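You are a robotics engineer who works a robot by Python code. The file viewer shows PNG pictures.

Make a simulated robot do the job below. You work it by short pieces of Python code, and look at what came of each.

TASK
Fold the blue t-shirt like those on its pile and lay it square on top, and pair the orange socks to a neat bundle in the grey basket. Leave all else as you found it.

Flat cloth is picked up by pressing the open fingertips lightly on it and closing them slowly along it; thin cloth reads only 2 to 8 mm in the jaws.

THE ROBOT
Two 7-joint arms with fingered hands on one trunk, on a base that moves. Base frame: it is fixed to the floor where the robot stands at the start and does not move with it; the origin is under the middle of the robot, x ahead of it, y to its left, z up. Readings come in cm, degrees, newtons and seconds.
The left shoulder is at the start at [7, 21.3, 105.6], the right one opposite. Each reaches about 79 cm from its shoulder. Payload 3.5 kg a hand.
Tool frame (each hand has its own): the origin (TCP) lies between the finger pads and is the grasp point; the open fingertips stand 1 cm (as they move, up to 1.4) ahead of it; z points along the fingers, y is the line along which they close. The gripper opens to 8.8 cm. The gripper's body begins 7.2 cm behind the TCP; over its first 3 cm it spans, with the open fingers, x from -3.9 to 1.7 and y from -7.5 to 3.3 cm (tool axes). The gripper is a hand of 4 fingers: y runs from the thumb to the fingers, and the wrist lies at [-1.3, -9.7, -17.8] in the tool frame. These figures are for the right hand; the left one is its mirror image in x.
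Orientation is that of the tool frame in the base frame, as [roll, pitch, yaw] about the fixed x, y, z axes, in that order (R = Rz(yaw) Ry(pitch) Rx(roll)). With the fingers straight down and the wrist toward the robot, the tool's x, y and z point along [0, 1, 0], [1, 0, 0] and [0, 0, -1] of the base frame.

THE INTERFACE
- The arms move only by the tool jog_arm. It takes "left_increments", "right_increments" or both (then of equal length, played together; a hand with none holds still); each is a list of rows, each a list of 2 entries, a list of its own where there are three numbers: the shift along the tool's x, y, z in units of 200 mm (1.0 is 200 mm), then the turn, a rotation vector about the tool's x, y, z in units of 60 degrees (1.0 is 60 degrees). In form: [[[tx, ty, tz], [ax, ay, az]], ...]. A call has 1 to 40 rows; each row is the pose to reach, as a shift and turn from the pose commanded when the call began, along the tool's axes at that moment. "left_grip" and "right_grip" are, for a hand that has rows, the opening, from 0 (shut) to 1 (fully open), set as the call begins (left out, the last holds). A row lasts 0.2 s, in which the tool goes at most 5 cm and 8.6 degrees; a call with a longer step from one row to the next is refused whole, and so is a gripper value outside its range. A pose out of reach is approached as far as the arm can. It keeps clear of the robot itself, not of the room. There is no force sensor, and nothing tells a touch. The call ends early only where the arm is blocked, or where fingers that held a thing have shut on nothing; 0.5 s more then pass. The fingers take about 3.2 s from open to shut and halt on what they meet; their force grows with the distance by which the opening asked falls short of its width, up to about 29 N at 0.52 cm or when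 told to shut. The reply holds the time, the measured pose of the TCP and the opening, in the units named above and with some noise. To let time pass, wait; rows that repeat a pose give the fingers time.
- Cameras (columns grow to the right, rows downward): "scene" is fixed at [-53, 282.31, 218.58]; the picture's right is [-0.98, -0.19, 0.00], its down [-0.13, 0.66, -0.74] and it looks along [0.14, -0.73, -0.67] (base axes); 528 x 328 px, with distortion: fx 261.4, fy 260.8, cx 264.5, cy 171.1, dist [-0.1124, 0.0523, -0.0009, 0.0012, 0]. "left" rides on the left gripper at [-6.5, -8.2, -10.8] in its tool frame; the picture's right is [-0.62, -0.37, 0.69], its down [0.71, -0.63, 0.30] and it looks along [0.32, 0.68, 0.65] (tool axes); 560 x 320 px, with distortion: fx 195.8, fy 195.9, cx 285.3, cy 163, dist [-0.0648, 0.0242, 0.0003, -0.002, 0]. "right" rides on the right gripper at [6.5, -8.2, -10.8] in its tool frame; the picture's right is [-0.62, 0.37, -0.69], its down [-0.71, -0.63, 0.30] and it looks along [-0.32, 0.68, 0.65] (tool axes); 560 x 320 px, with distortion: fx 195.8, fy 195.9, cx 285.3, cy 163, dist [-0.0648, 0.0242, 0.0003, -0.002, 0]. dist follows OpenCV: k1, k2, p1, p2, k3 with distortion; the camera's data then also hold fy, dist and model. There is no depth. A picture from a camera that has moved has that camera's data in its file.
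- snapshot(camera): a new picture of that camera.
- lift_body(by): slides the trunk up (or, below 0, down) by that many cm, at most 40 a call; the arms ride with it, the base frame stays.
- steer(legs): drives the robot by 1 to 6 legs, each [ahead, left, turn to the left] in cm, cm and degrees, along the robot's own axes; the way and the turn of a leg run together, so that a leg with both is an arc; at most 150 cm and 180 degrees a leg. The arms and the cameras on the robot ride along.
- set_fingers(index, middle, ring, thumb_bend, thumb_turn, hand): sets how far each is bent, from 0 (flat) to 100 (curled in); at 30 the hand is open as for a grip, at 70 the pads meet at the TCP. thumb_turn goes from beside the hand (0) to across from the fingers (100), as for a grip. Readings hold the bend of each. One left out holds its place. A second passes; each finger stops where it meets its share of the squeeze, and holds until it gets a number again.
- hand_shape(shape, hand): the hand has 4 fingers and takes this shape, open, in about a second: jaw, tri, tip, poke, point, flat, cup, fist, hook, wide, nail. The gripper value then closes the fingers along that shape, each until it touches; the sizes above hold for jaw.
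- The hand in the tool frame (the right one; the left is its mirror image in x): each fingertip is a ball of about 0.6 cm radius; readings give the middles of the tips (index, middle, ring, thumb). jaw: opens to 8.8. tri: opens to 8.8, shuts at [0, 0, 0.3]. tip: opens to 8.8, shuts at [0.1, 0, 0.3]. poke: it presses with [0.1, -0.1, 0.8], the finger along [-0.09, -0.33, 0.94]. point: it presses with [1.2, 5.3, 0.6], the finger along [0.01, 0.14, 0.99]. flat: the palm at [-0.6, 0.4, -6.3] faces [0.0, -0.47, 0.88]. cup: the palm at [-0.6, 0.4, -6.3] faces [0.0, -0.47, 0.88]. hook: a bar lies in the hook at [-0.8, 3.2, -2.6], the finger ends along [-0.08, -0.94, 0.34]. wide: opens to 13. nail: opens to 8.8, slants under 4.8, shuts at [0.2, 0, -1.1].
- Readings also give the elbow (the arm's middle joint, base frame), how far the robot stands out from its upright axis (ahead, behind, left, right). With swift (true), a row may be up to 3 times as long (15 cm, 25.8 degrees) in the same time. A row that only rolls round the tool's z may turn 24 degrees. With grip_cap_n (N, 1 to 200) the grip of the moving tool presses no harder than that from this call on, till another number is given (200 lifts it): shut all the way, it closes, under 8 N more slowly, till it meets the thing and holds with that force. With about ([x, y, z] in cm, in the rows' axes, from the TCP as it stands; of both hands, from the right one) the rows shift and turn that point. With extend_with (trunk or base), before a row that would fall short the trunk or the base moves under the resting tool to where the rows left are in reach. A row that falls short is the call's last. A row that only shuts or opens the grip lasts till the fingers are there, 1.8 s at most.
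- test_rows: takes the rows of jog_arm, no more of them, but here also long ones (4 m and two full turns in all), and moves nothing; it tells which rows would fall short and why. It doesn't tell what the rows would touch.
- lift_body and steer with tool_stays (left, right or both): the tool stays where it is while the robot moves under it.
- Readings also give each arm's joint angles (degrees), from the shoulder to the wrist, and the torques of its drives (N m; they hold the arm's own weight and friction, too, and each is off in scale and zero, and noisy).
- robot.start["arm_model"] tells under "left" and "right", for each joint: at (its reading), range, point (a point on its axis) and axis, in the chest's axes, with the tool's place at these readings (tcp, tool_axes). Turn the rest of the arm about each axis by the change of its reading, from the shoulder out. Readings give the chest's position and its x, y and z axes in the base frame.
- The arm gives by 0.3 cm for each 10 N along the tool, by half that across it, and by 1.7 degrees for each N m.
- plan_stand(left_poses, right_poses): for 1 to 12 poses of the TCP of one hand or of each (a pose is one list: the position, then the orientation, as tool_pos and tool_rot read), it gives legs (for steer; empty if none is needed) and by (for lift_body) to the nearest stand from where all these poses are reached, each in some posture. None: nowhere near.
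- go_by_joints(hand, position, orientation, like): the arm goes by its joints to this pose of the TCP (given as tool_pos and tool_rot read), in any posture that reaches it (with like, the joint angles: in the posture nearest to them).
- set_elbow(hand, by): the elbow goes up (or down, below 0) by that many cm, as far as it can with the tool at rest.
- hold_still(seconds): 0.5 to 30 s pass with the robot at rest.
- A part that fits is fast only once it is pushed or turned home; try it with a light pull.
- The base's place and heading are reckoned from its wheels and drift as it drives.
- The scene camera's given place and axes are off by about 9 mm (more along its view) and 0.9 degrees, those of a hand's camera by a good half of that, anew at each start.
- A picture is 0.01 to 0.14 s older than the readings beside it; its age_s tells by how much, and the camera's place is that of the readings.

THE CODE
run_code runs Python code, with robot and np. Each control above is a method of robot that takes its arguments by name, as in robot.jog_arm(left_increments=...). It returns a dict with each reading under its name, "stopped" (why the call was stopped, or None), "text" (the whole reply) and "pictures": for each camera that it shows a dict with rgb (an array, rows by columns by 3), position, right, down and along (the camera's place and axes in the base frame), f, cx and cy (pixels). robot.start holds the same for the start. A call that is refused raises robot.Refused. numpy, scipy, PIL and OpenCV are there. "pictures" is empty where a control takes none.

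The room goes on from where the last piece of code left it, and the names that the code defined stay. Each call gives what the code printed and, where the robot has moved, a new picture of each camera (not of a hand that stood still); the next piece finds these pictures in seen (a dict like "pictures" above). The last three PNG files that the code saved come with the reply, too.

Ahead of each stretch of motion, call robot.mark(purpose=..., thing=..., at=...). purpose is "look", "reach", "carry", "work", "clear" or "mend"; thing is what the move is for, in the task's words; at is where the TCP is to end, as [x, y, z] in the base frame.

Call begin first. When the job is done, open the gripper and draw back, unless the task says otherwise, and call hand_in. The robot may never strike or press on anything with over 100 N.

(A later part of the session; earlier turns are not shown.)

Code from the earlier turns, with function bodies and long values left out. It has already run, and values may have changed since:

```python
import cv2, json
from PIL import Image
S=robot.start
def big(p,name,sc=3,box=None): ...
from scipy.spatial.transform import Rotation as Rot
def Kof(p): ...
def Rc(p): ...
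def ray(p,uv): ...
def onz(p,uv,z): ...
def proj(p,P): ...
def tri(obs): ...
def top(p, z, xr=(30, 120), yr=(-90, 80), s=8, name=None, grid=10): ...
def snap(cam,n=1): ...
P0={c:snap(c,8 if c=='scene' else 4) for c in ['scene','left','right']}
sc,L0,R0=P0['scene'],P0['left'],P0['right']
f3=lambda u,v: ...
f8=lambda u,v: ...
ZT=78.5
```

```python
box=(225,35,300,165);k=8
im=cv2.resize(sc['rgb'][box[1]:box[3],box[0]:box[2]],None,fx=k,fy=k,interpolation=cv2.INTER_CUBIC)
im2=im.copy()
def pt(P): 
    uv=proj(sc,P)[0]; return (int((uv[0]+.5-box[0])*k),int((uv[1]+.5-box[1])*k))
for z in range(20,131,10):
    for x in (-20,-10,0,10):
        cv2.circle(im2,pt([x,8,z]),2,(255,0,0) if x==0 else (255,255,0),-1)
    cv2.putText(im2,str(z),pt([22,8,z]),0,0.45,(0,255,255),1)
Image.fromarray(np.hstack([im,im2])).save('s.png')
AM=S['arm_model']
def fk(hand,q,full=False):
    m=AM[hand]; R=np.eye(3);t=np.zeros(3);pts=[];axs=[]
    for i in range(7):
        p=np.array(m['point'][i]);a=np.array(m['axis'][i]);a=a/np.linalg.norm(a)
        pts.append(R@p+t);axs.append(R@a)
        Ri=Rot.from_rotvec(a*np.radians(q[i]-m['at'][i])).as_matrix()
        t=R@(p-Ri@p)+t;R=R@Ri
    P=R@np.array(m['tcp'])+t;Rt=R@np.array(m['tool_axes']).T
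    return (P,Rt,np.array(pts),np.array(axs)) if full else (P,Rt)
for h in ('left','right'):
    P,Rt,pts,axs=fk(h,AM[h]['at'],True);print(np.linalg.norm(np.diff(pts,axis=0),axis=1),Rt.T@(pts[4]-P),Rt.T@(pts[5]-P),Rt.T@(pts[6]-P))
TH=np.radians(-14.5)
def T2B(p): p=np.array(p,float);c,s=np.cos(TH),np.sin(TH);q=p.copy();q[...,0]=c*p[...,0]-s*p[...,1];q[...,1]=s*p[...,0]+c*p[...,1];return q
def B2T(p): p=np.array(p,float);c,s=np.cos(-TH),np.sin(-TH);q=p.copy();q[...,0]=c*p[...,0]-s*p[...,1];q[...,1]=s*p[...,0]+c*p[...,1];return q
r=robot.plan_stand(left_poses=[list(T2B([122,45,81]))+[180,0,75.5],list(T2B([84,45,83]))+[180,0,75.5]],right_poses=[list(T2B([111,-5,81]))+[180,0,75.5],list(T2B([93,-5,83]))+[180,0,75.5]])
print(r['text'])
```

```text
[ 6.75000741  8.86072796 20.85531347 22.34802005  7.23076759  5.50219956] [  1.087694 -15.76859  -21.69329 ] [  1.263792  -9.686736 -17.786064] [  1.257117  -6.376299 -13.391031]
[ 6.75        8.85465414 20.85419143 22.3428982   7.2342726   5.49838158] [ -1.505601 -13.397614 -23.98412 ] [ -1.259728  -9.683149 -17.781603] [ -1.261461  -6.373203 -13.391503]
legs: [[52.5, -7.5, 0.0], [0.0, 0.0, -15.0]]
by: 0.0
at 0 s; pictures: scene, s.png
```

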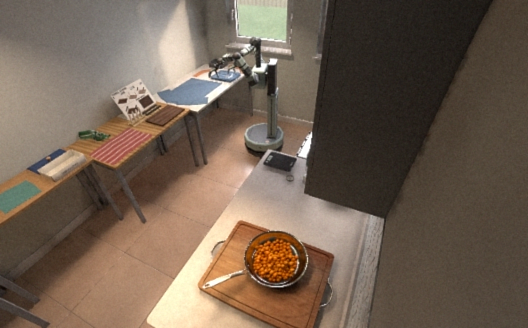

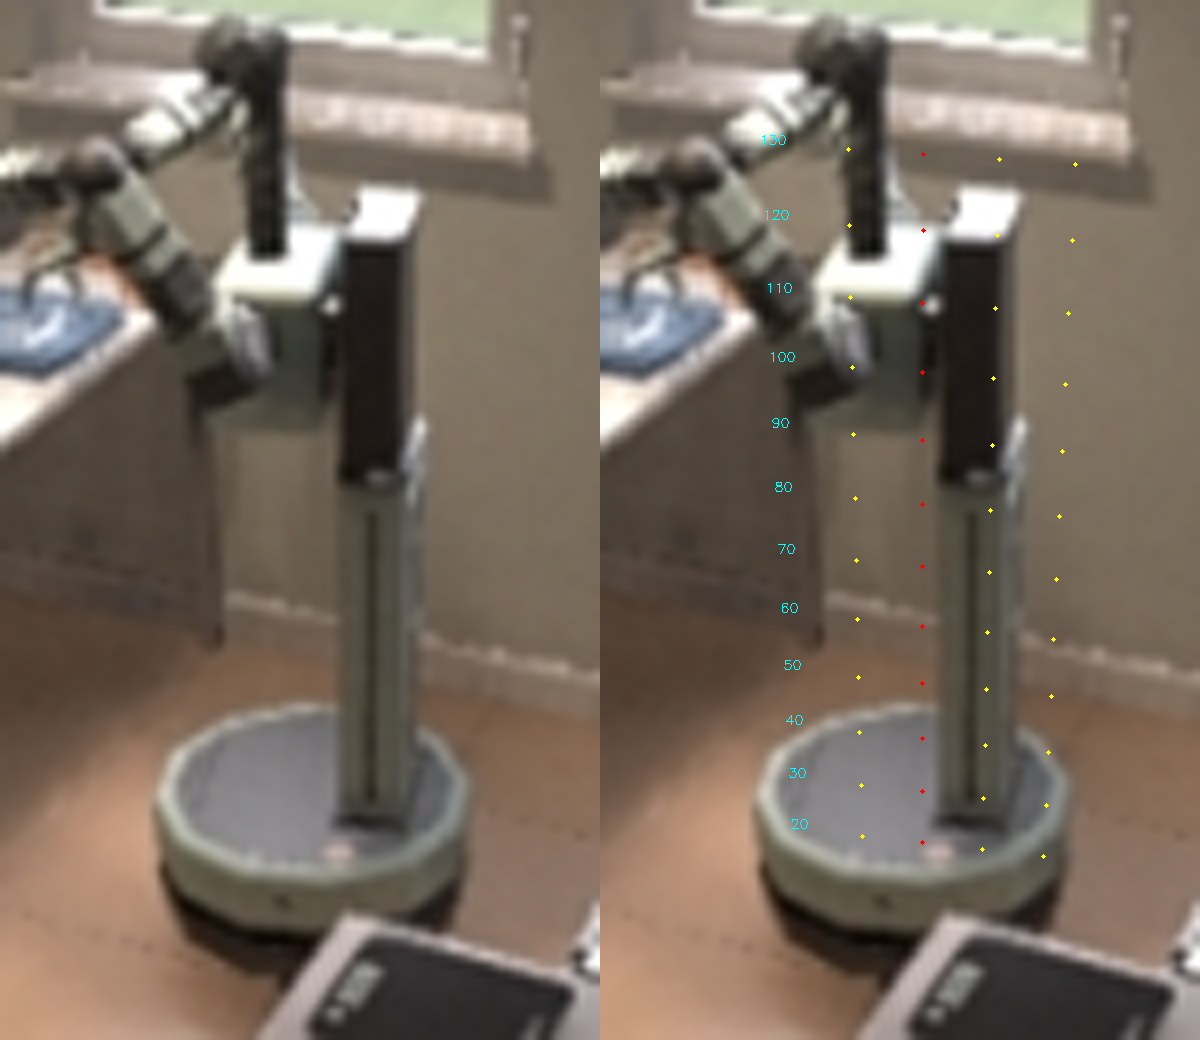

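```python
from scipy.spatial.transform import Slerp, RotationSpline
from scipy.interpolate import CubicSpline, PchipInterpolator
RD=np.array([[0,1,0],[1,0,0],[0,0,-1.]])
def Rz(a): return Rot.from_euler('z',a,degrees=True).as_matrix()
def Ry(a): return Rot.from_euler('y',a,degrees=True).as_matrix()
def Rx(a): return Rot.from_euler('x',a,degrees=True).as_matrix()
def RT(yaw=0,lu=0,lv=0):
    # tool rotation in base frame; yaw from default in table frame; lu: wrist leans to +u, lv: wrist leans to +v
    return Rz(np.degrees(TH))@Rx(-lv)@Ry(lu)@Rz(yaw)@RD
def rd(n=1):
    rs=[robot.snapshot(camera='scene') for i in range(n)]
    return rs
r=robot.snapshot(camera='left');print(r.keys());print(r['text'])
def pose_of(r,h): return np.array(r[h+'_tool_pos'],float),Rot.from_euler('xyz',r[h+'_tool_rot'],degrees=True).as_matrix()
CMD={h:pose_of(S,h) for h in ('left','right')}
LAST=S
def torows(h,poses):
    p0,R0_=CMD[h]
    return [[(R0_.T@(p-p0)/20).tolist(),(Rot.from_matrix(R0_.T@R).as_rotvec()/np.radians(60)).tolist()] for p,R in poses]
# test of the near fold as if the robot stood at table (14,20), trunk +8
def rel(pT,R,stand,dz=0):
    p=np.array(pT,float)-[stand[0],stand[1],dz]; Q=Rz(-stand[2])
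    return Q@p, Q@Rz(-np.degrees(TH))@R
st=(14,20,0)
for dz in (0,8):
    Lp=[([60,36,112],RT(-45)),([58,42,100],RT(-90)),([54,44,81],RT(-90)),([41,44,88],RT(-90)),([46,44,95],RT(-90,10)),([58,44,98],RT(-90,20)),([70,44,92],RT(-90,30)),([76,44,84],RT(-90,35))]
    Rp=[([60,-4,102],RT(45)),([62,-4,98],RT(90)),([64,-4,81],RT(90)),([51,-4,85],RT(90)),([53,-4,88],RT(90,10)),([58,-4,89],RT(90,20)),([64,-4,87],RT(90,30)),([66,-4,84],RT(90,35))]
    r=robot.test_rows(left_increments=torows('left',[rel(p,R,st,dz) for p,R in Lp]),right_increments=torows('right',[rel(p,R,st,dz) for p,R in Rp]))
    print(dz,r['text'])
```

```text
dict_keys(['stopped', 'text', 'taken', 'pictures'])
taken
0 left hand would fall short: row 7, 8 (row 7: the arm would meet the robot's body; short by 2.2 cm and 2.0 degrees; no clear posture reaches the last pose from here; it does with the base 20.0 cm ahead and 0.0 to the left; with extend_with the robot looks for a place from which the rows are in reach)
left fingertips at the last pose, as now bent (base frame): [[61.4, 19.2, 84.2], [62.5, 19.1, 83.3], [63.8, 19.1, 82.7], [61.8, 29.1, 84.0]]
right fingertips at the last pose, as now bent (base frame): [[51.4, -19.0, 84.2], [52.4, -18.9, 83.3], [53.8, -18.9, 82.8], [51.8, -28.9, 84.0]]
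8 left hand would fall short: row 7, 8 (row 7: the arm would meet the robot's body; short by 2.2 cm and 2.0 degrees; no clear posture reaches the last pose from here; it does with the base 20.0 cm ahead and 0.0 to the left; with extend_with the robot looks for a place from which the rows are in reach)
right hand would fall short: row 8 (row 8: the arm is stretched; short by 0.8 cm and 1.0 degrees; the last pose is in reach with the trunk moved by -5.0 cm; with extend_with the robot looks for a place from which the rows are in reach)
left fingertips at the last pose, as now bent (base frame): [[61.4, 19.2, 76.2], [62.5, 19.1, 75.3], [63.8, 19.1, 74.7], [61.9, 29.1, 76.0]]
right fingertips at the last pose, as now bent (base frame): [[51.4, -19.0, 76.2], [52.5, -18.9, 75.3], [53.8, -18.9, 74.8], [51.8, -28.9, 76.0]]
at 0 s; pictures: scene
```

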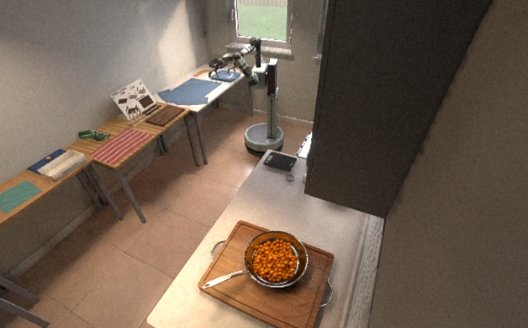

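```python
CAMT={}
for h in ('left','right'):
    p,R=pose_of(S,h);c=S['pictures'][h]
    CAMT[h]=(R.T@(c['position']-p),Rc(c)@R)
def fake(h,p,R):
    c=dict(S['pictures'][h]);c['position']=p+R@CAMT[h][0];M=CAMT[h][1]@R.T;c['right'],c['down'],c['along']=M;return c
def poly(im,c,pts,col,k=1,closed=True):
    pts=np.array(pts,float);q=[]
    n=len(pts)
    for i in range(n if closed else n-1):
        for t in np.linspace(0,1,12): q.append(pts[i]*(1-t)+pts[(i+1)%n]*t)
    uv=proj(c,T2B(np.array(q)))
    ok=(np.abs(uv)<2000).all(1)
    cv2.polylines(im,[((uv[ok]+.5)*k).astype(np.int32)],False,col,1,cv2.LINE_AA)
shirtT=[[62,-8,80],[114,-8,80],[114,34,80],[119,33,80],[126,45,80],[111,57,80],[97,62,80],[80,62,80],[65,56,80],[49,46,80],[57,33,80],[62,34,80]]
pileT=[[52,-14,84],[84,-14,84],[84,-45,84],[52,-45,84]]
bask=[[95,-50,80],[125,-50,80],[125,-78,80],[95,-78,80]]
def preview(h,p,R):
    c=fake(h,p,R);im=P0[h]['rgb'].copy()//2
    for q,col in((shirtT,(0,255,255)),(pileT,(255,255,0)),(bask,(255,0,0))): poly(im,c,q,col)
    return im
a=[preview('left',np.array(p,float),Rz(y)@RD) for p,y in (([50,10,106],-60),([50,10,106],-90),([48,16,112],-75),([48,16,112],-90))]
b=[preview('right',np.array(p,float),Rz(y)@RD) for p,y in (([45,-24,105],0),([45,-24,105],30),([45,-24,105],-40),([45,-24,105],90))]
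Image.fromarray(np.vstack([np.hstack(a[:2]),np.hstack(a[2:]),np.hstack(b[:2]),np.hstack(b[2:])])).save('s.png')
```

```text
at 0 s; pictures: s.png
```

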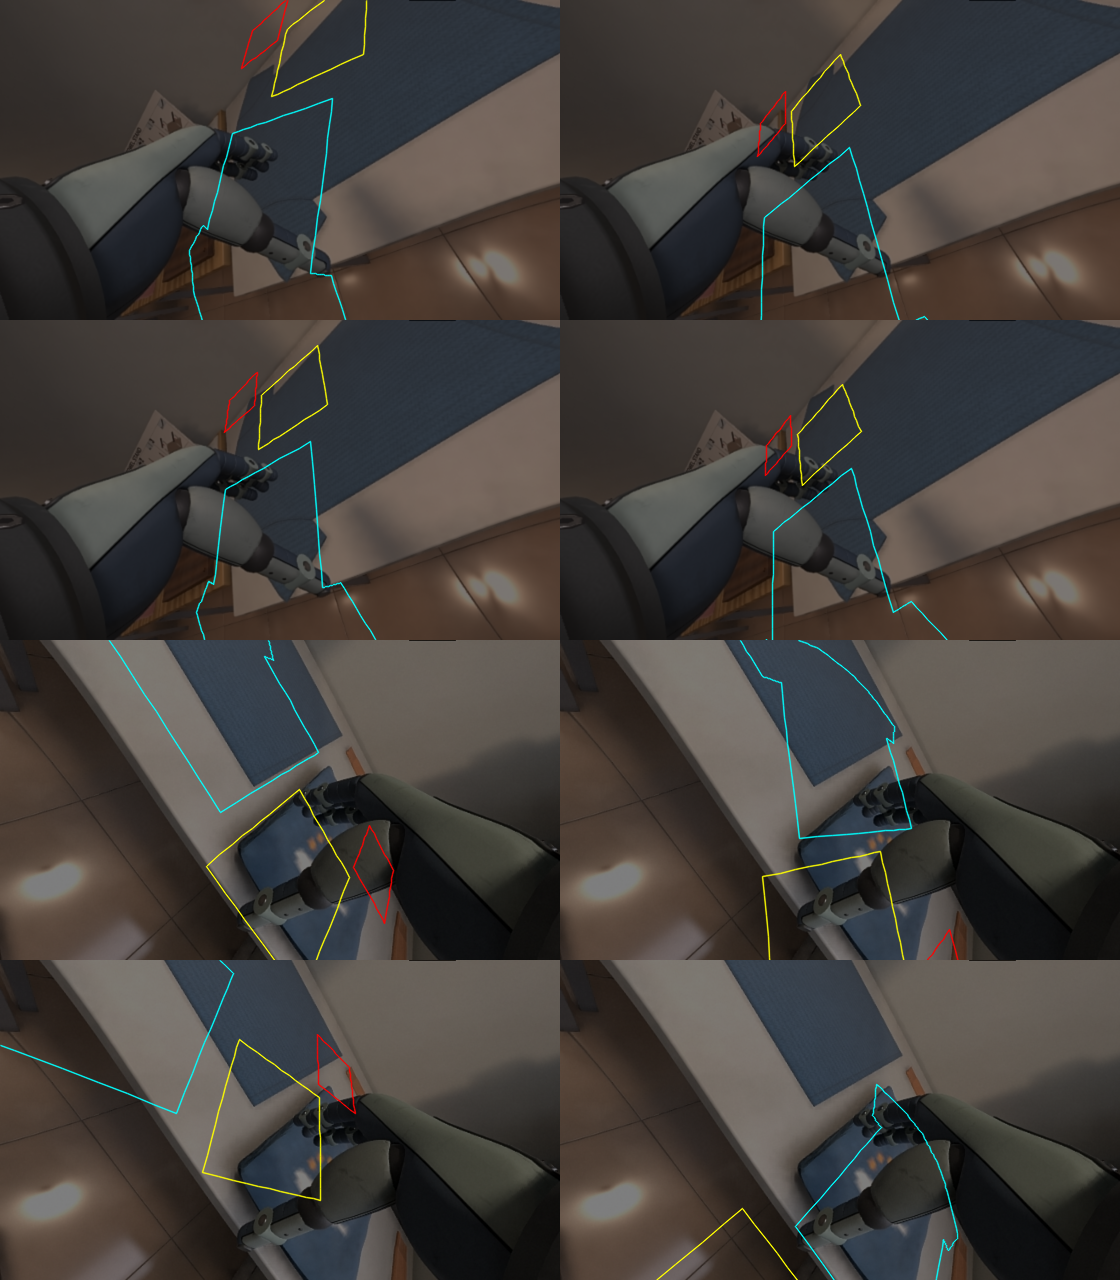

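```python
PICS=[('start','left',L0,pose_of(S,'left')),('start','right',R0,pose_of(S,'right'))]
def ang(Ra,Rb): return np.degrees(np.linalg.norm(Rot.from_matrix(Ra.T@Rb).as_rotvec()))
def curve(h,wps,n=400):
    # smooth curve from the commanded pose through waypoints, evenly spaced knots
    P=np.array([CMD[h][0]]+[w[0] for w in wps],float);Rs=Rot.from_matrix([CMD[h][1]]+[w[1] for w in wps])
    return P,Rs
def plan(wp,vmax=4.0,wmax=7.5,ease=True,nmin=1,endslow=None):
    # wp: {hand:[(p,R),...]} same count; returns {hand:[poses]} with shared timing
    data={h:curve(h,w) for h,w in wp.items()}
    m=len(next(iter(wp.values())))
    seg=np.zeros(m)
    for h,(P,Rs) in data.items():
        M=Rs.as_matrix()
        for i in range(m): seg[i]=max(seg[i],np.linalg.norm(P[i+1]-P[i])/vmax,ang(M[i],M[i+1])/wmax,1e-3)
    kn=np.r_[0,np.cumsum(seg)];tt=np.linspace(0,kn[-1],600);den={}
    cost=np.zeros(599)
    for h,(P,Rs) in data.items():
        f=PchipInterpolator(kn,P) if m>1 else (lambda t,P=P:P[0]+np.outer(t/kn[-1],P[1]-P[0]))
        rv=(Rs*Rs[0].inv()).as_rotvec()
        g=RotationSpline(kn,Rs) if m>1 else Slerp(kn,Rs)
        den[h]=(f,g);pp=f(tt);rr=g(tt)
        cost=np.maximum(cost,np.maximum(np.linalg.norm(np.diff(pp,axis=0),axis=1)/vmax,np.degrees((rr[:-1].inv()*rr[1:]).magnitude())/wmax))
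    cs=np.r_[0,np.cumsum(cost+1e-9)];tot=cs[-1]
    up=[0.35,0.7] if ease else [];dn=(endslow if endslow is not None else [0.7,0.35]) if ease else []
    nmid=max(int(np.ceil(tot-sum(up)-sum(dn))),0,nmin-len(up)-len(dn))
    w=np.array(up+[1.]*nmid+dn) if (nmid or up) else np.array([1.])
    s=np.cumsum(w)/w.sum()*tot;ts=np.clip(np.interp(s,cs,tt),0,kn[-1])
    return {h:list(zip(den[h][0](ts),den[h][1](ts).as_matrix())) for h in den}
def show(r):
    print('t',r['time'],'stopped',r['stopped'])
    for h in('left','right'):
        if h+'_tool_pos' not in r: continue
        p,R=pose_of(r,h)
        print(h,'T',B2T(p).round(2),'err',(B2T(p)-B2T(CMD[h][0])).round(2),round(ang(R,CMD[h][1]),1),'w',r[h+'_width'],'bend',r[h+'_bend'],'elbT',B2T(r[h+'_elbow']).round(0),'\n   q',r[h+'_joint angles'],'tq',r[h+'_joint torques'])
    print('base',r['robot x, y, heading'],B2T(r['robot x, y, heading'][:2]).round(1),'chest',r['chest position'])
def play(poses,grip={},test=False,quiet=False,**kw):
    global LAST
    a={h+'_increments':torows(h,ps) for h,ps in poses.items()}
    if test:
        r=robot.test_rows(**a);print(len(next(iter(poses.values()))),'rows:',r['text'].split('\nleft fingertips')[0].split('\nright fingertips')[0]);return r
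    for h,g in grip.items(): a[h+'_grip']=g
    r=robot.jog_arm(**a,**kw);LAST=r
    for h,ps in poses.items(): CMD[h]=(np.array(ps[-1][0]),np.array(ps[-1][1]))
    if r['stopped'] or not quiet: show(r)
    if r['stopped']: print(r['text'])
    return r
def keep(tag,hands=('left','right'),n=4):
    out={}
    for h in hands:
        c=snap(h,n);PICS.append((tag,h,c,pose_of(LAST,h)));out[h]=c
    return out
pl=plan({'left':[(np.array([48,16,112.]),Rz(-72)@RD)],'right':[(np.array([47,-27,108.]),Rz(-45)@RD)]})
play(pl,test=True)
```

```text
12 rows: every row is in reach
at 0 s; pictures: scene
```

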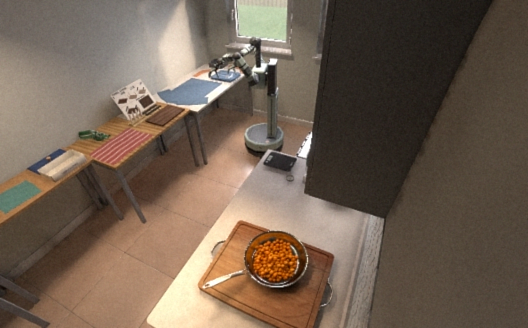

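```python
robot.mark(purpose='look',thing='pile of t-shirts and grey basket',at=[47,-27,108])
r=play(pl)
C1=keep('look1')
big(C1['right'],'r.png',3);big(C1['left'],'l.png',3)
```

```text
t 3.6 stopped None
left T [ 42.32  27.59 112.06] err [-0.14  0.08  0.06] 0.1 w 8.76 bend [30.0, 30.0, 30.0, 30.0, 97.0] elbT [  8.  38. 130.] 
   q [161.2, 30.2, 28.6, 88.8, 10.9, -63.9, -67.8] tq [10.5, -3.66, 3.78, -4.26, -0.6, 0.32, 0.04]
right T [ 52.04 -14.35 108.07] err [-0.22  0.02  0.07] 0.3 w 8.76 bend [30.0, 30.0, 30.0, 30.0, 97.0] elbT [ 23. -25. 132.] 
   q [165.7, 21.0, 36.4, 106.0, 74.9, -24.7, 11.5] tq [8.25, -1.95, 1.95, -4.45, 0.11, 0.51, -0.01]
base [0.03, 0.16, 0.2] [-0.   0.2] chest [0.27, 0.0, 105.51]
at 4 s; pictures: scene, right, left, r.png, l.png
```

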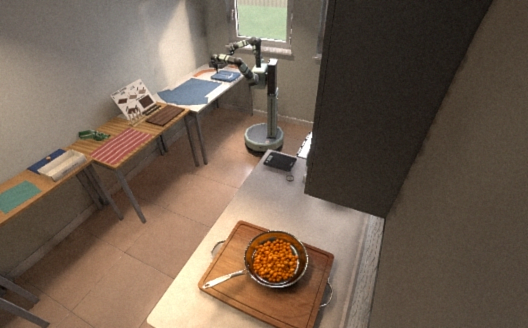

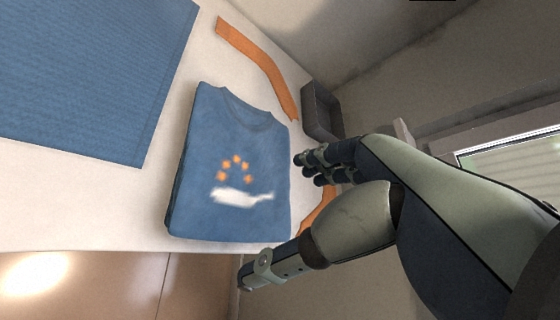

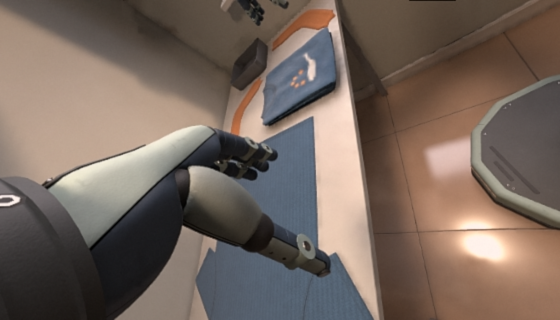

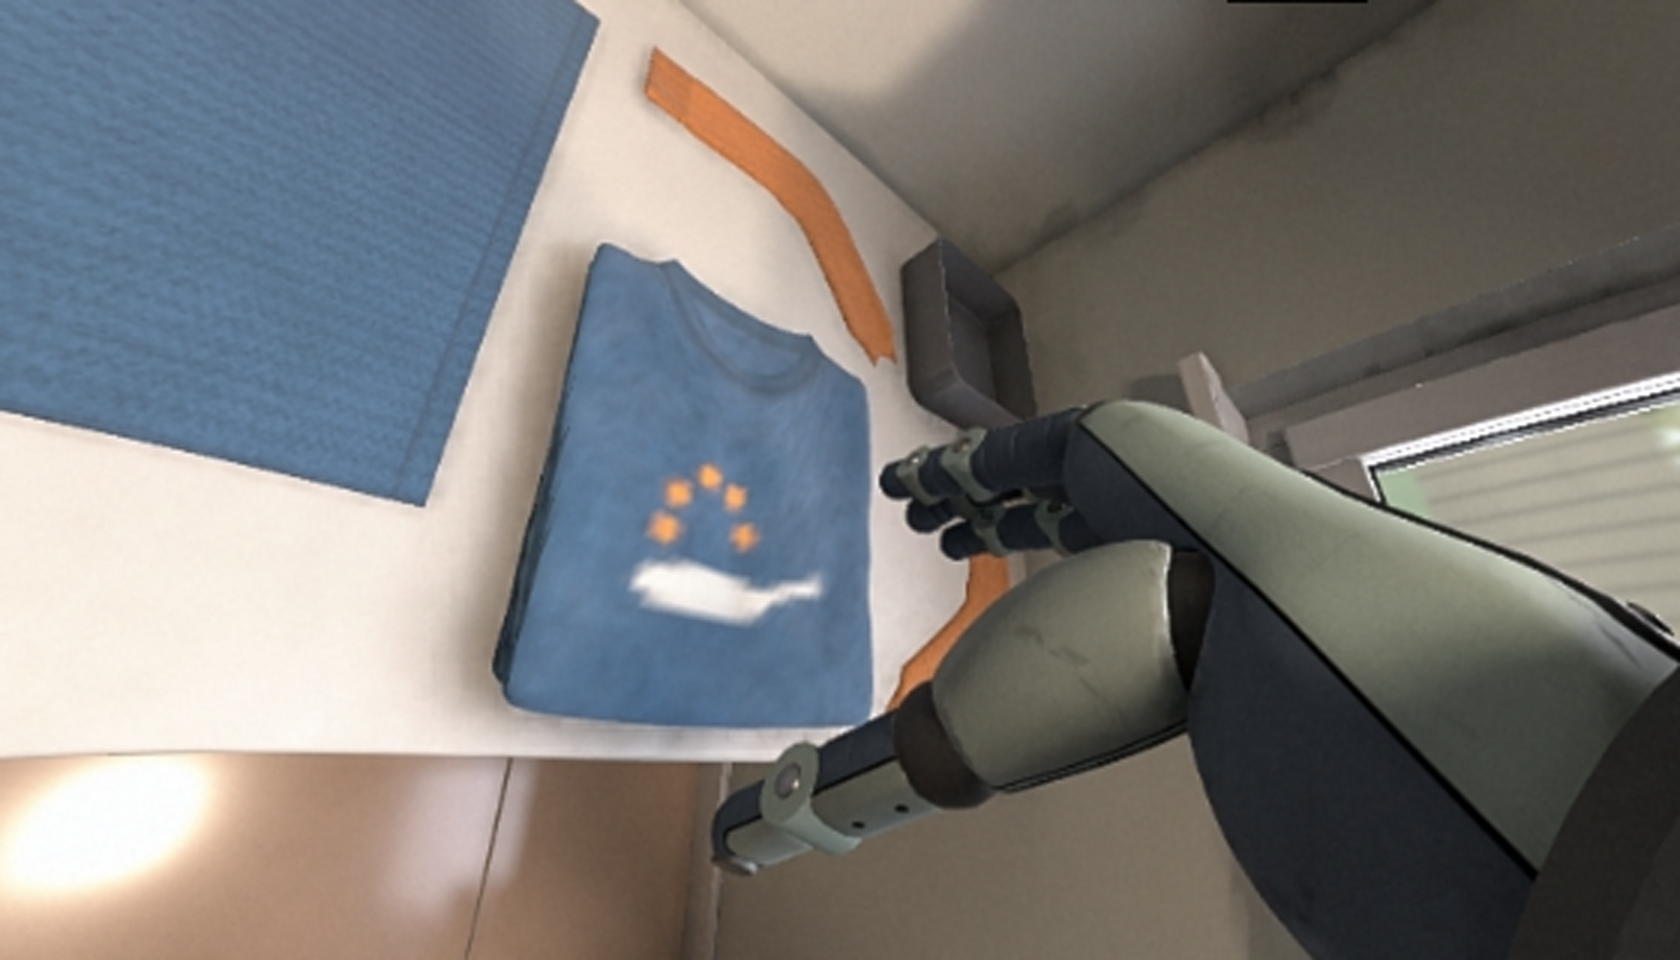

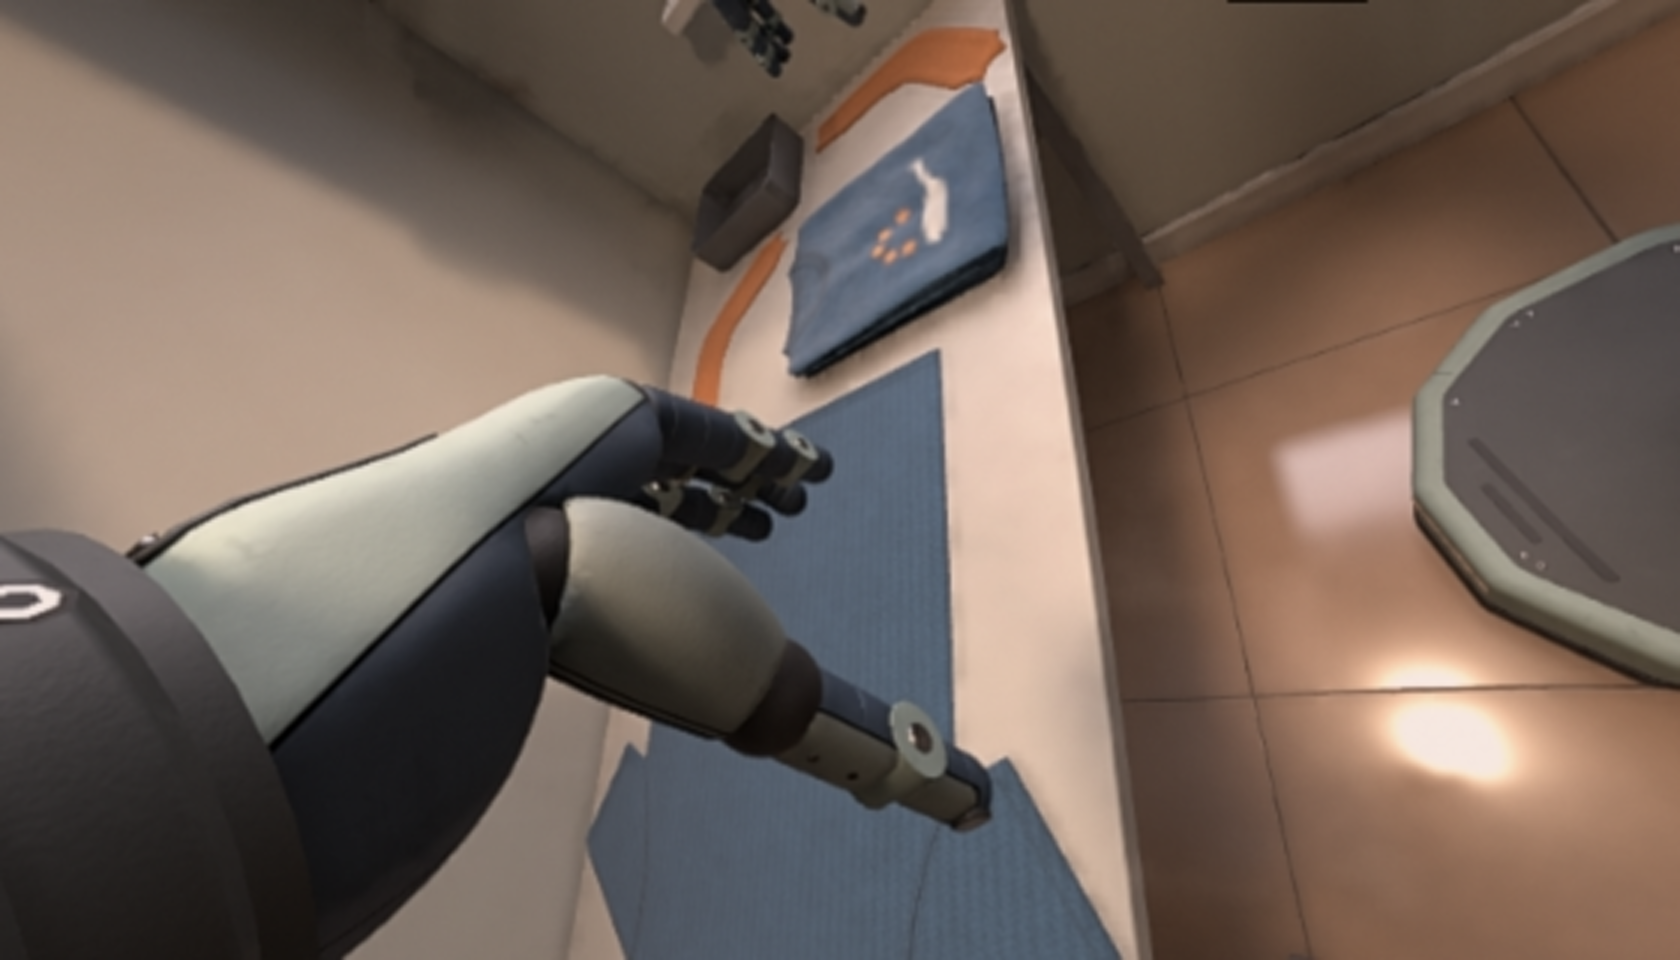

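```python
from scipy.optimize import least_squares
R1,L1=C1['right'],C1['left']
def refine(c,uv,w=3):
    g=cv2.cvtColor(c['rgb'],cv2.COLOR_RGB2HSV)[...,1]
    a=c['rgb'].astype(np.float32);g=(a[...,0]-a[...,2])
    q=cv2.cornerSubPix(g,np.array([[uv]],np.float32),(w,w),(-1,-1),(3,40,0.001))[0,0]
    return tuple(q) if np.linalg.norm(q-uv)<1.5 else uv
cams={'R0':('right',R0),'L0':('left',L0),'R1':('right',R1),'L1':('left',L1)}
obs={'hemN':(1,{'R0':(762,440),'R1':(425,506),'L1':(939,349)}),
'hemF':(1,{'R0':(1027,287),'R1':(601,20)}),
'cufF':(1,{'R0':(1053,321),'R1':(655,46)}),
'cufN':(1,{'R0':(1038,338),'R1':(644,92)}),
'slFt':(1,{'L0':(752,236),'L1':(587,838)}),
'slFl':(1,{'L0':(822,195),'L1':(628,743)}),
'apF':(1,{'L0':(822,224),'L1':(645,758)}),
'slNl':(1,{'L0':(980,652),'L1':(1006,758)}),
'd1':(0,{'R0':(936,610),'R1':(665,528),'L1':(909,247)}),
'd2':(0,{'R0':(961,595),'R1':(679,492),'L1':(891,257)}),
'd3':(0,{'R1':(710,476),'L1':(879,249)}),
'd4':(0,{'R1':(736,496),'L1':(885,234)}),
'd5':(0,{'R1':(745,537),'L1':(903,216)}),
'basFL':(0,{'R1':(940,239),'L1':(695,192)}),
}
del obs['basFL']
O={k:(f,{c:(refine(cams[c][1],f3(*uv)) if f else f3(*uv)) for c,uv in d.items()}) for k,(f,d) in obs.items()}
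for k,(f,d) in O.items():
    X,e=tri([(cams[c][1],uv) for c,uv in d.items()]);print(k,B2T(X).round(1),e)
def adj(c,m):
    c=dict(c);M=Rc(c);c['position']=c['position']+M.T@m[:3];M=Rot.from_rotvec(np.radians(m[3:6])).as_matrix()@M
    c['right'],c['down'],c['along']=M;return c
def BA(cams,O,extra=None):
    names=list(O);cn=list(cams)
    X0=np.array([tri([(cams[c][1],uv) for c,uv in O[k][1].items()])[0] for k in names])
    def unpack(x): return {'left':x[0:6],'right':x[6:12]},x[12],x[13:13+6*len(cn)].reshape(-1,6),x[13+6*len(cn):].reshape(-1,3)
    def res(x):
        m,z,pc,X=unpack(x);out=[m['left']/([.35]*3+[.35]*3),m['right']/([.35]*3+[.35]*3),(pc/([.12]*3+[.15]*3)).ravel()]
        cc={c:adj(cams[c][1],m[cams[c][0]]+pc[i]) for i,c in enumerate(cn)}
        for k,P in zip(names,X):
            if O[k][0]: out.append([(P[2]-z)/0.1])
            for c,uv in O[k][1].items(): out.append((proj(cc[c],P)[0]-uv)/0.4)
        if extra: out+=extra(m,z,cc)
        return np.concatenate(out)
    s=least_squares(res,np.r_[np.zeros(12),80,np.zeros(6*len(cn)),X0.ravel()],loss='soft_l1',f_scale=2)
    m,z,pc,X=unpack(s.x);cov=np.linalg.inv(s.jac.T@s.jac)
    print('z',z,'+-',cov[12,12]**.5,'cost',s.cost,{k:v.round(2) for k,v in m.items()})
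    for k,P in zip(names,X): print(k,B2T(P).round(1))
    return m,z,{c:adj(cams[c][1],m[cams[c][0]]+pc[i]) for i,c in enumerate(cn)}
MNT,ZT,CC=BA(cams,O)
# fingertips overlay
ims=[]
for h,c in (('left',L1),('right',R1)):
    p,R=pose_of(LAST,h);tips=np.array(LAST[h+'_fingertips'])@R.T+p
    k=6;box=(200,120,360,300);im=cv2.resize(c['rgb'][box[1]:box[3],box[0]:box[2]],None,fx=k,fy=k,interpolation=cv2.INTER_CUBIC)
    im=np.clip(im*1.6,0,255).astype(np.uint8)
    for cc,col in((c,(255,0,0)),(adj(c,MNT[h]),(0,255,0))):
        for t in tips:
            uv=proj(cc,t)[0];cv2.circle(im,(int((uv[0]+.5-box[0])*k),int((uv[1]+.5-box[1])*k)),int(k*.6*196/np.linalg.norm(t-cc['position'])),col,1)
    ims.append(im)
Image.fromarray(np.hstack(ims)).save('s.png')
```

```text
hemN [61.4 -7.6 80.8] [array([-0.2, -1.3]), array([ 1.4, -1.7]), array([ 1.2, -0.5])]
hemF [110.8  -7.4  80.9] [array([-0.1, -0.1]), array([0.2, 0.1])]
cufF [112.4 -12.6  81.2] [array([-0.2, -0.2]), array([0.3, 0.2])]
cufN [105.4 -12.9  81.1] [array([-0.2, -0.2]), array([0.3, 0.2])]
slFt [126.   44.8  80.5] [array([-0.5, -0.6]), array([0.8, 0.1])]
slFl [115.8  31.7  81.3] [array([-0.7, -0.9]), array([0.9, 0.2])]
apF [111.4  33.3  80.9] [array([-0.4, -0.6]), array([0.6, 0.1])]
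slNl [56.8 31.8 81.3] [array([-0.3, -0.3]), array([ 0.3, -0.1])]
d1 [ 62.7 -20.5  84.1] [array([-0.7, -0.7]), array([ 0.5, -1. ]), array([ 0.5, -0.5])]
d2 [ 65.7 -21.4  83.7] [array([-1.3, -0.9]), array([ 0.9, -0.9]), array([ 0.4, -0.6])]
d3 [ 67.3 -23.2  84.1] [array([-0. , -0.3]), array([ 0.2, -0.1])]
d4 [ 66.8 -25.9  83.5] [array([-0. , -0.6]), array([ 0.3, -0.2])]
d5 [ 64.  -27.1  83.3] [array([-0.2, -1.1]), array([ 0.5, -0.5])]
z 80.96764786922392 +- 0.4199398735379124 cost 6.621421458042924 {'left': array([ 0.07,  0.06, -0.16, -0.11,  0.01,  0.34]), 'right': array([ 0.06, -0.26,  0.24,  0.01, -0.06, -0.25])}
hemN [61.5 -7.6 81. ]
hemF [111.4  -7.6  81. ]
cufF [113.4 -12.9  81. ]
cufN [106.1 -13.1  81. ]
slFt [124.8  44.6  80.9]
slFl [116.3  31.8  81. ]
apF [111.2  33.3  81. ]
slNl [56.8 31.7 81. ]
d1 [ 62.8 -20.5  84.3]
d2 [ 65.8 -21.4  83.9]
d3 [ 67.5 -23.3  84.3]
d4 [ 67.  -26.   83.7]
d5 [ 64.1 -27.2  83.5]
at 4 s; pictures: s.png
```

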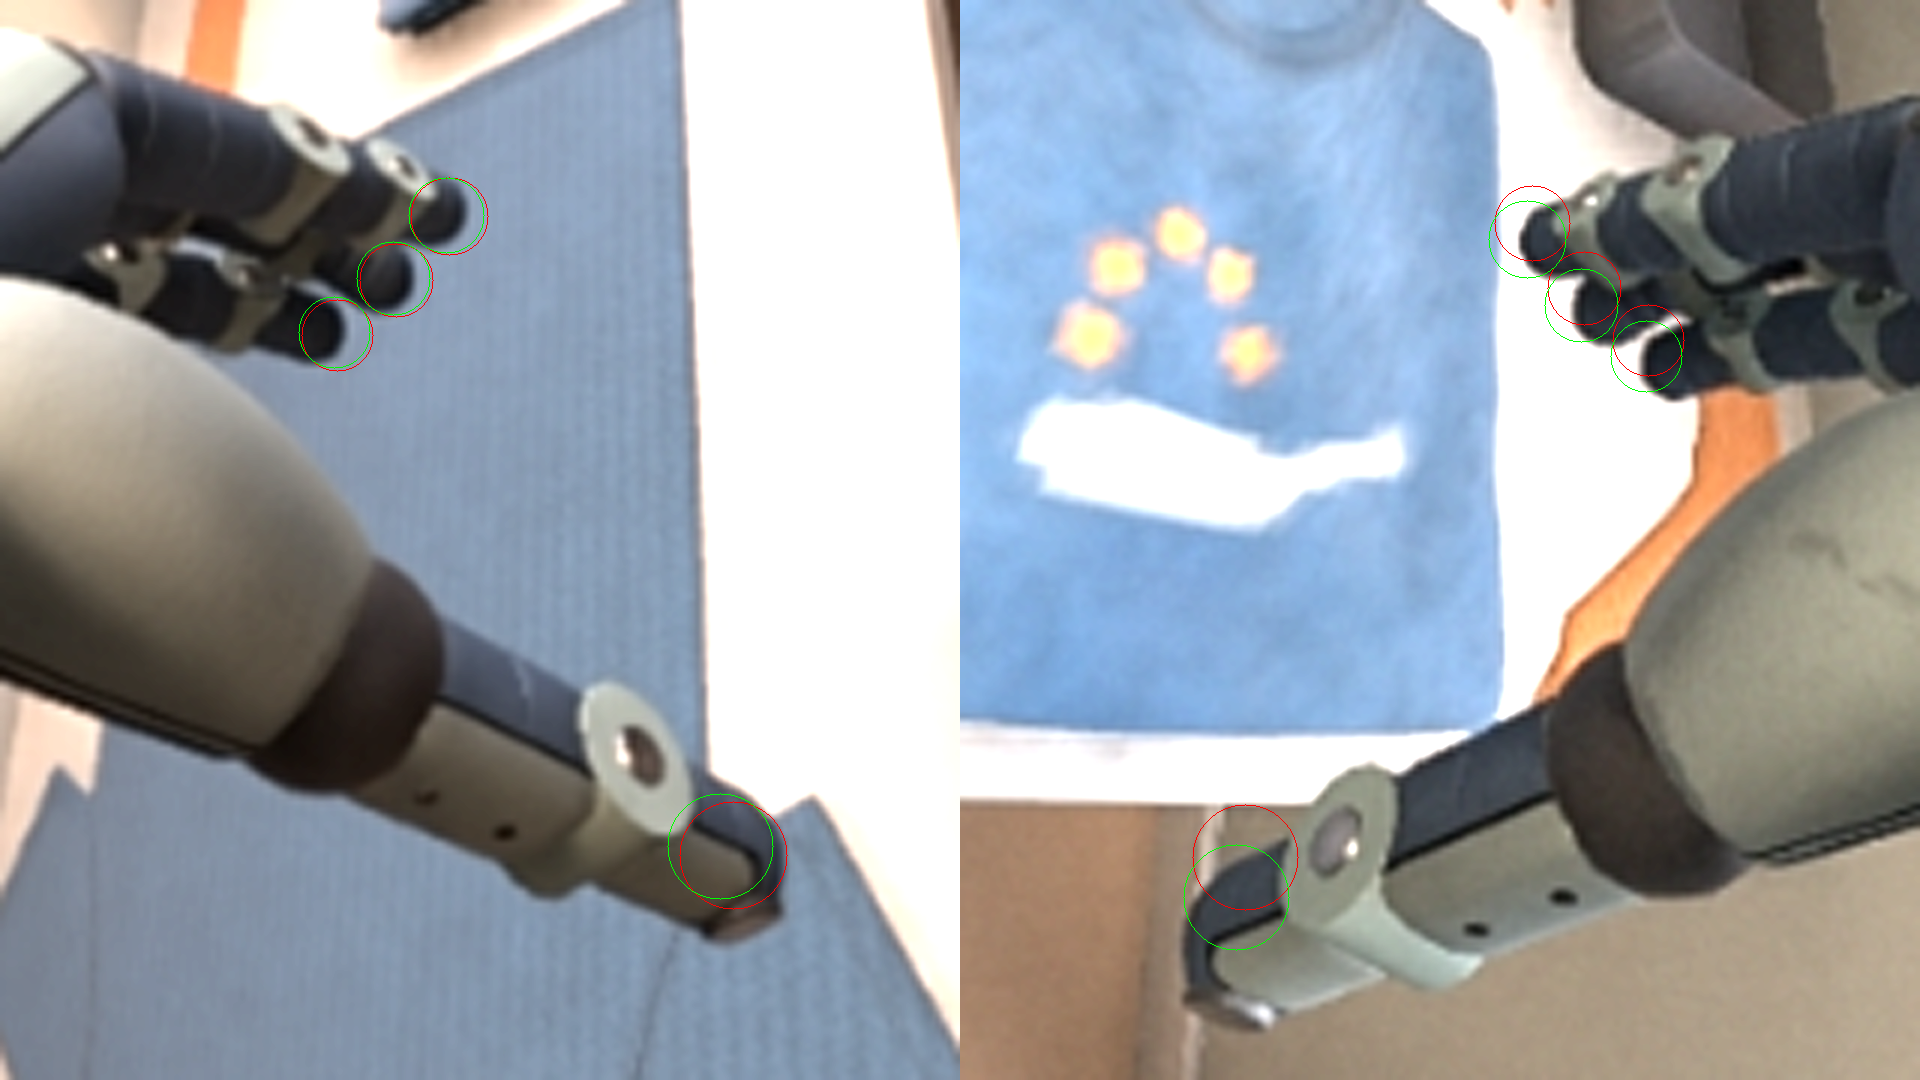

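```python
def topT(c,z,ur=(40,135),vr=(-85,70),s=10,name=None,grid=10,gain=1.0,marks=None):
    us=ur[1]-np.arange(int((ur[1]-ur[0])*s))/s; vs=vr[1]-np.arange(int((vr[1]-vr[0])*s))/s
    U,V=np.meshgrid(us,vs,indexing='ij')
    Pw=T2B(np.stack([U.ravel(),V.ravel(),np.full(U.size,z)],1))
    uv=proj(c,Pw).astype(np.float32).reshape(*U.shape,2)
    im=cv2.remap(np.ascontiguousarray(c['rgb']),uv[...,0],uv[...,1],cv2.INTER_CUBIC)
    im=np.clip(im*gain,0,255).astype(np.uint8)
    if grid:
        ov=im.copy()
        for x in range(int(np.ceil(ur[0]/grid))*grid,int(ur[1])+1,grid):
            r=int(round((ur[1]-x)*s)); cv2.line(ov,(0,r),(im.shape[1],r),(255,255,0),1)
        for y in range(int(np.ceil(vr[0]/grid))*grid,int(vr[1])+1,grid):
            q=int(round((vr[1]-y)*s)); cv2.line(ov,(q,0),(q,im.shape[0]),(255,255,0),1)
        im=cv2.addWeighted(im,0.75,ov,0.25,0)
        for x in range(int(np.ceil(ur[0]/grid))*grid,int(ur[1])+1,grid): cv2.putText(im,str(x),(2,int((ur[1]-x)*s)-2),0,0.45,(255,0,0),1)
        for y in range(int(np.ceil(vr[0]/grid))*grid,int(vr[1])+1,grid): cv2.putText(im,str(y),(int((vr[1]-y)*s)+2,12),0,0.45,(255,0,0),1)
    if marks is not None:
        for m in marks: cv2.circle(im,(int((vr[1]-m[1])*s),int((ur[1]-m[0])*s)),3,(255,0,0),-1)
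    if name: Image.fromarray(im).save(name)
    return im
a=topT(CC['R1'],81,vr=(-85,20));b=topT(CC['R1'],83.8,ur=(40,135),vr=(-55,0))
Image.fromarray(np.hstack([a,b])).save('r.png')
topT(CC['L1'],81,name='l.png',gain=1.2);topT(CC['L0'],81,name='s.png',gain=1.3,vr=(-20,75))
```

```text
at 4 s; pictures: r.png, l.png, s.png
```

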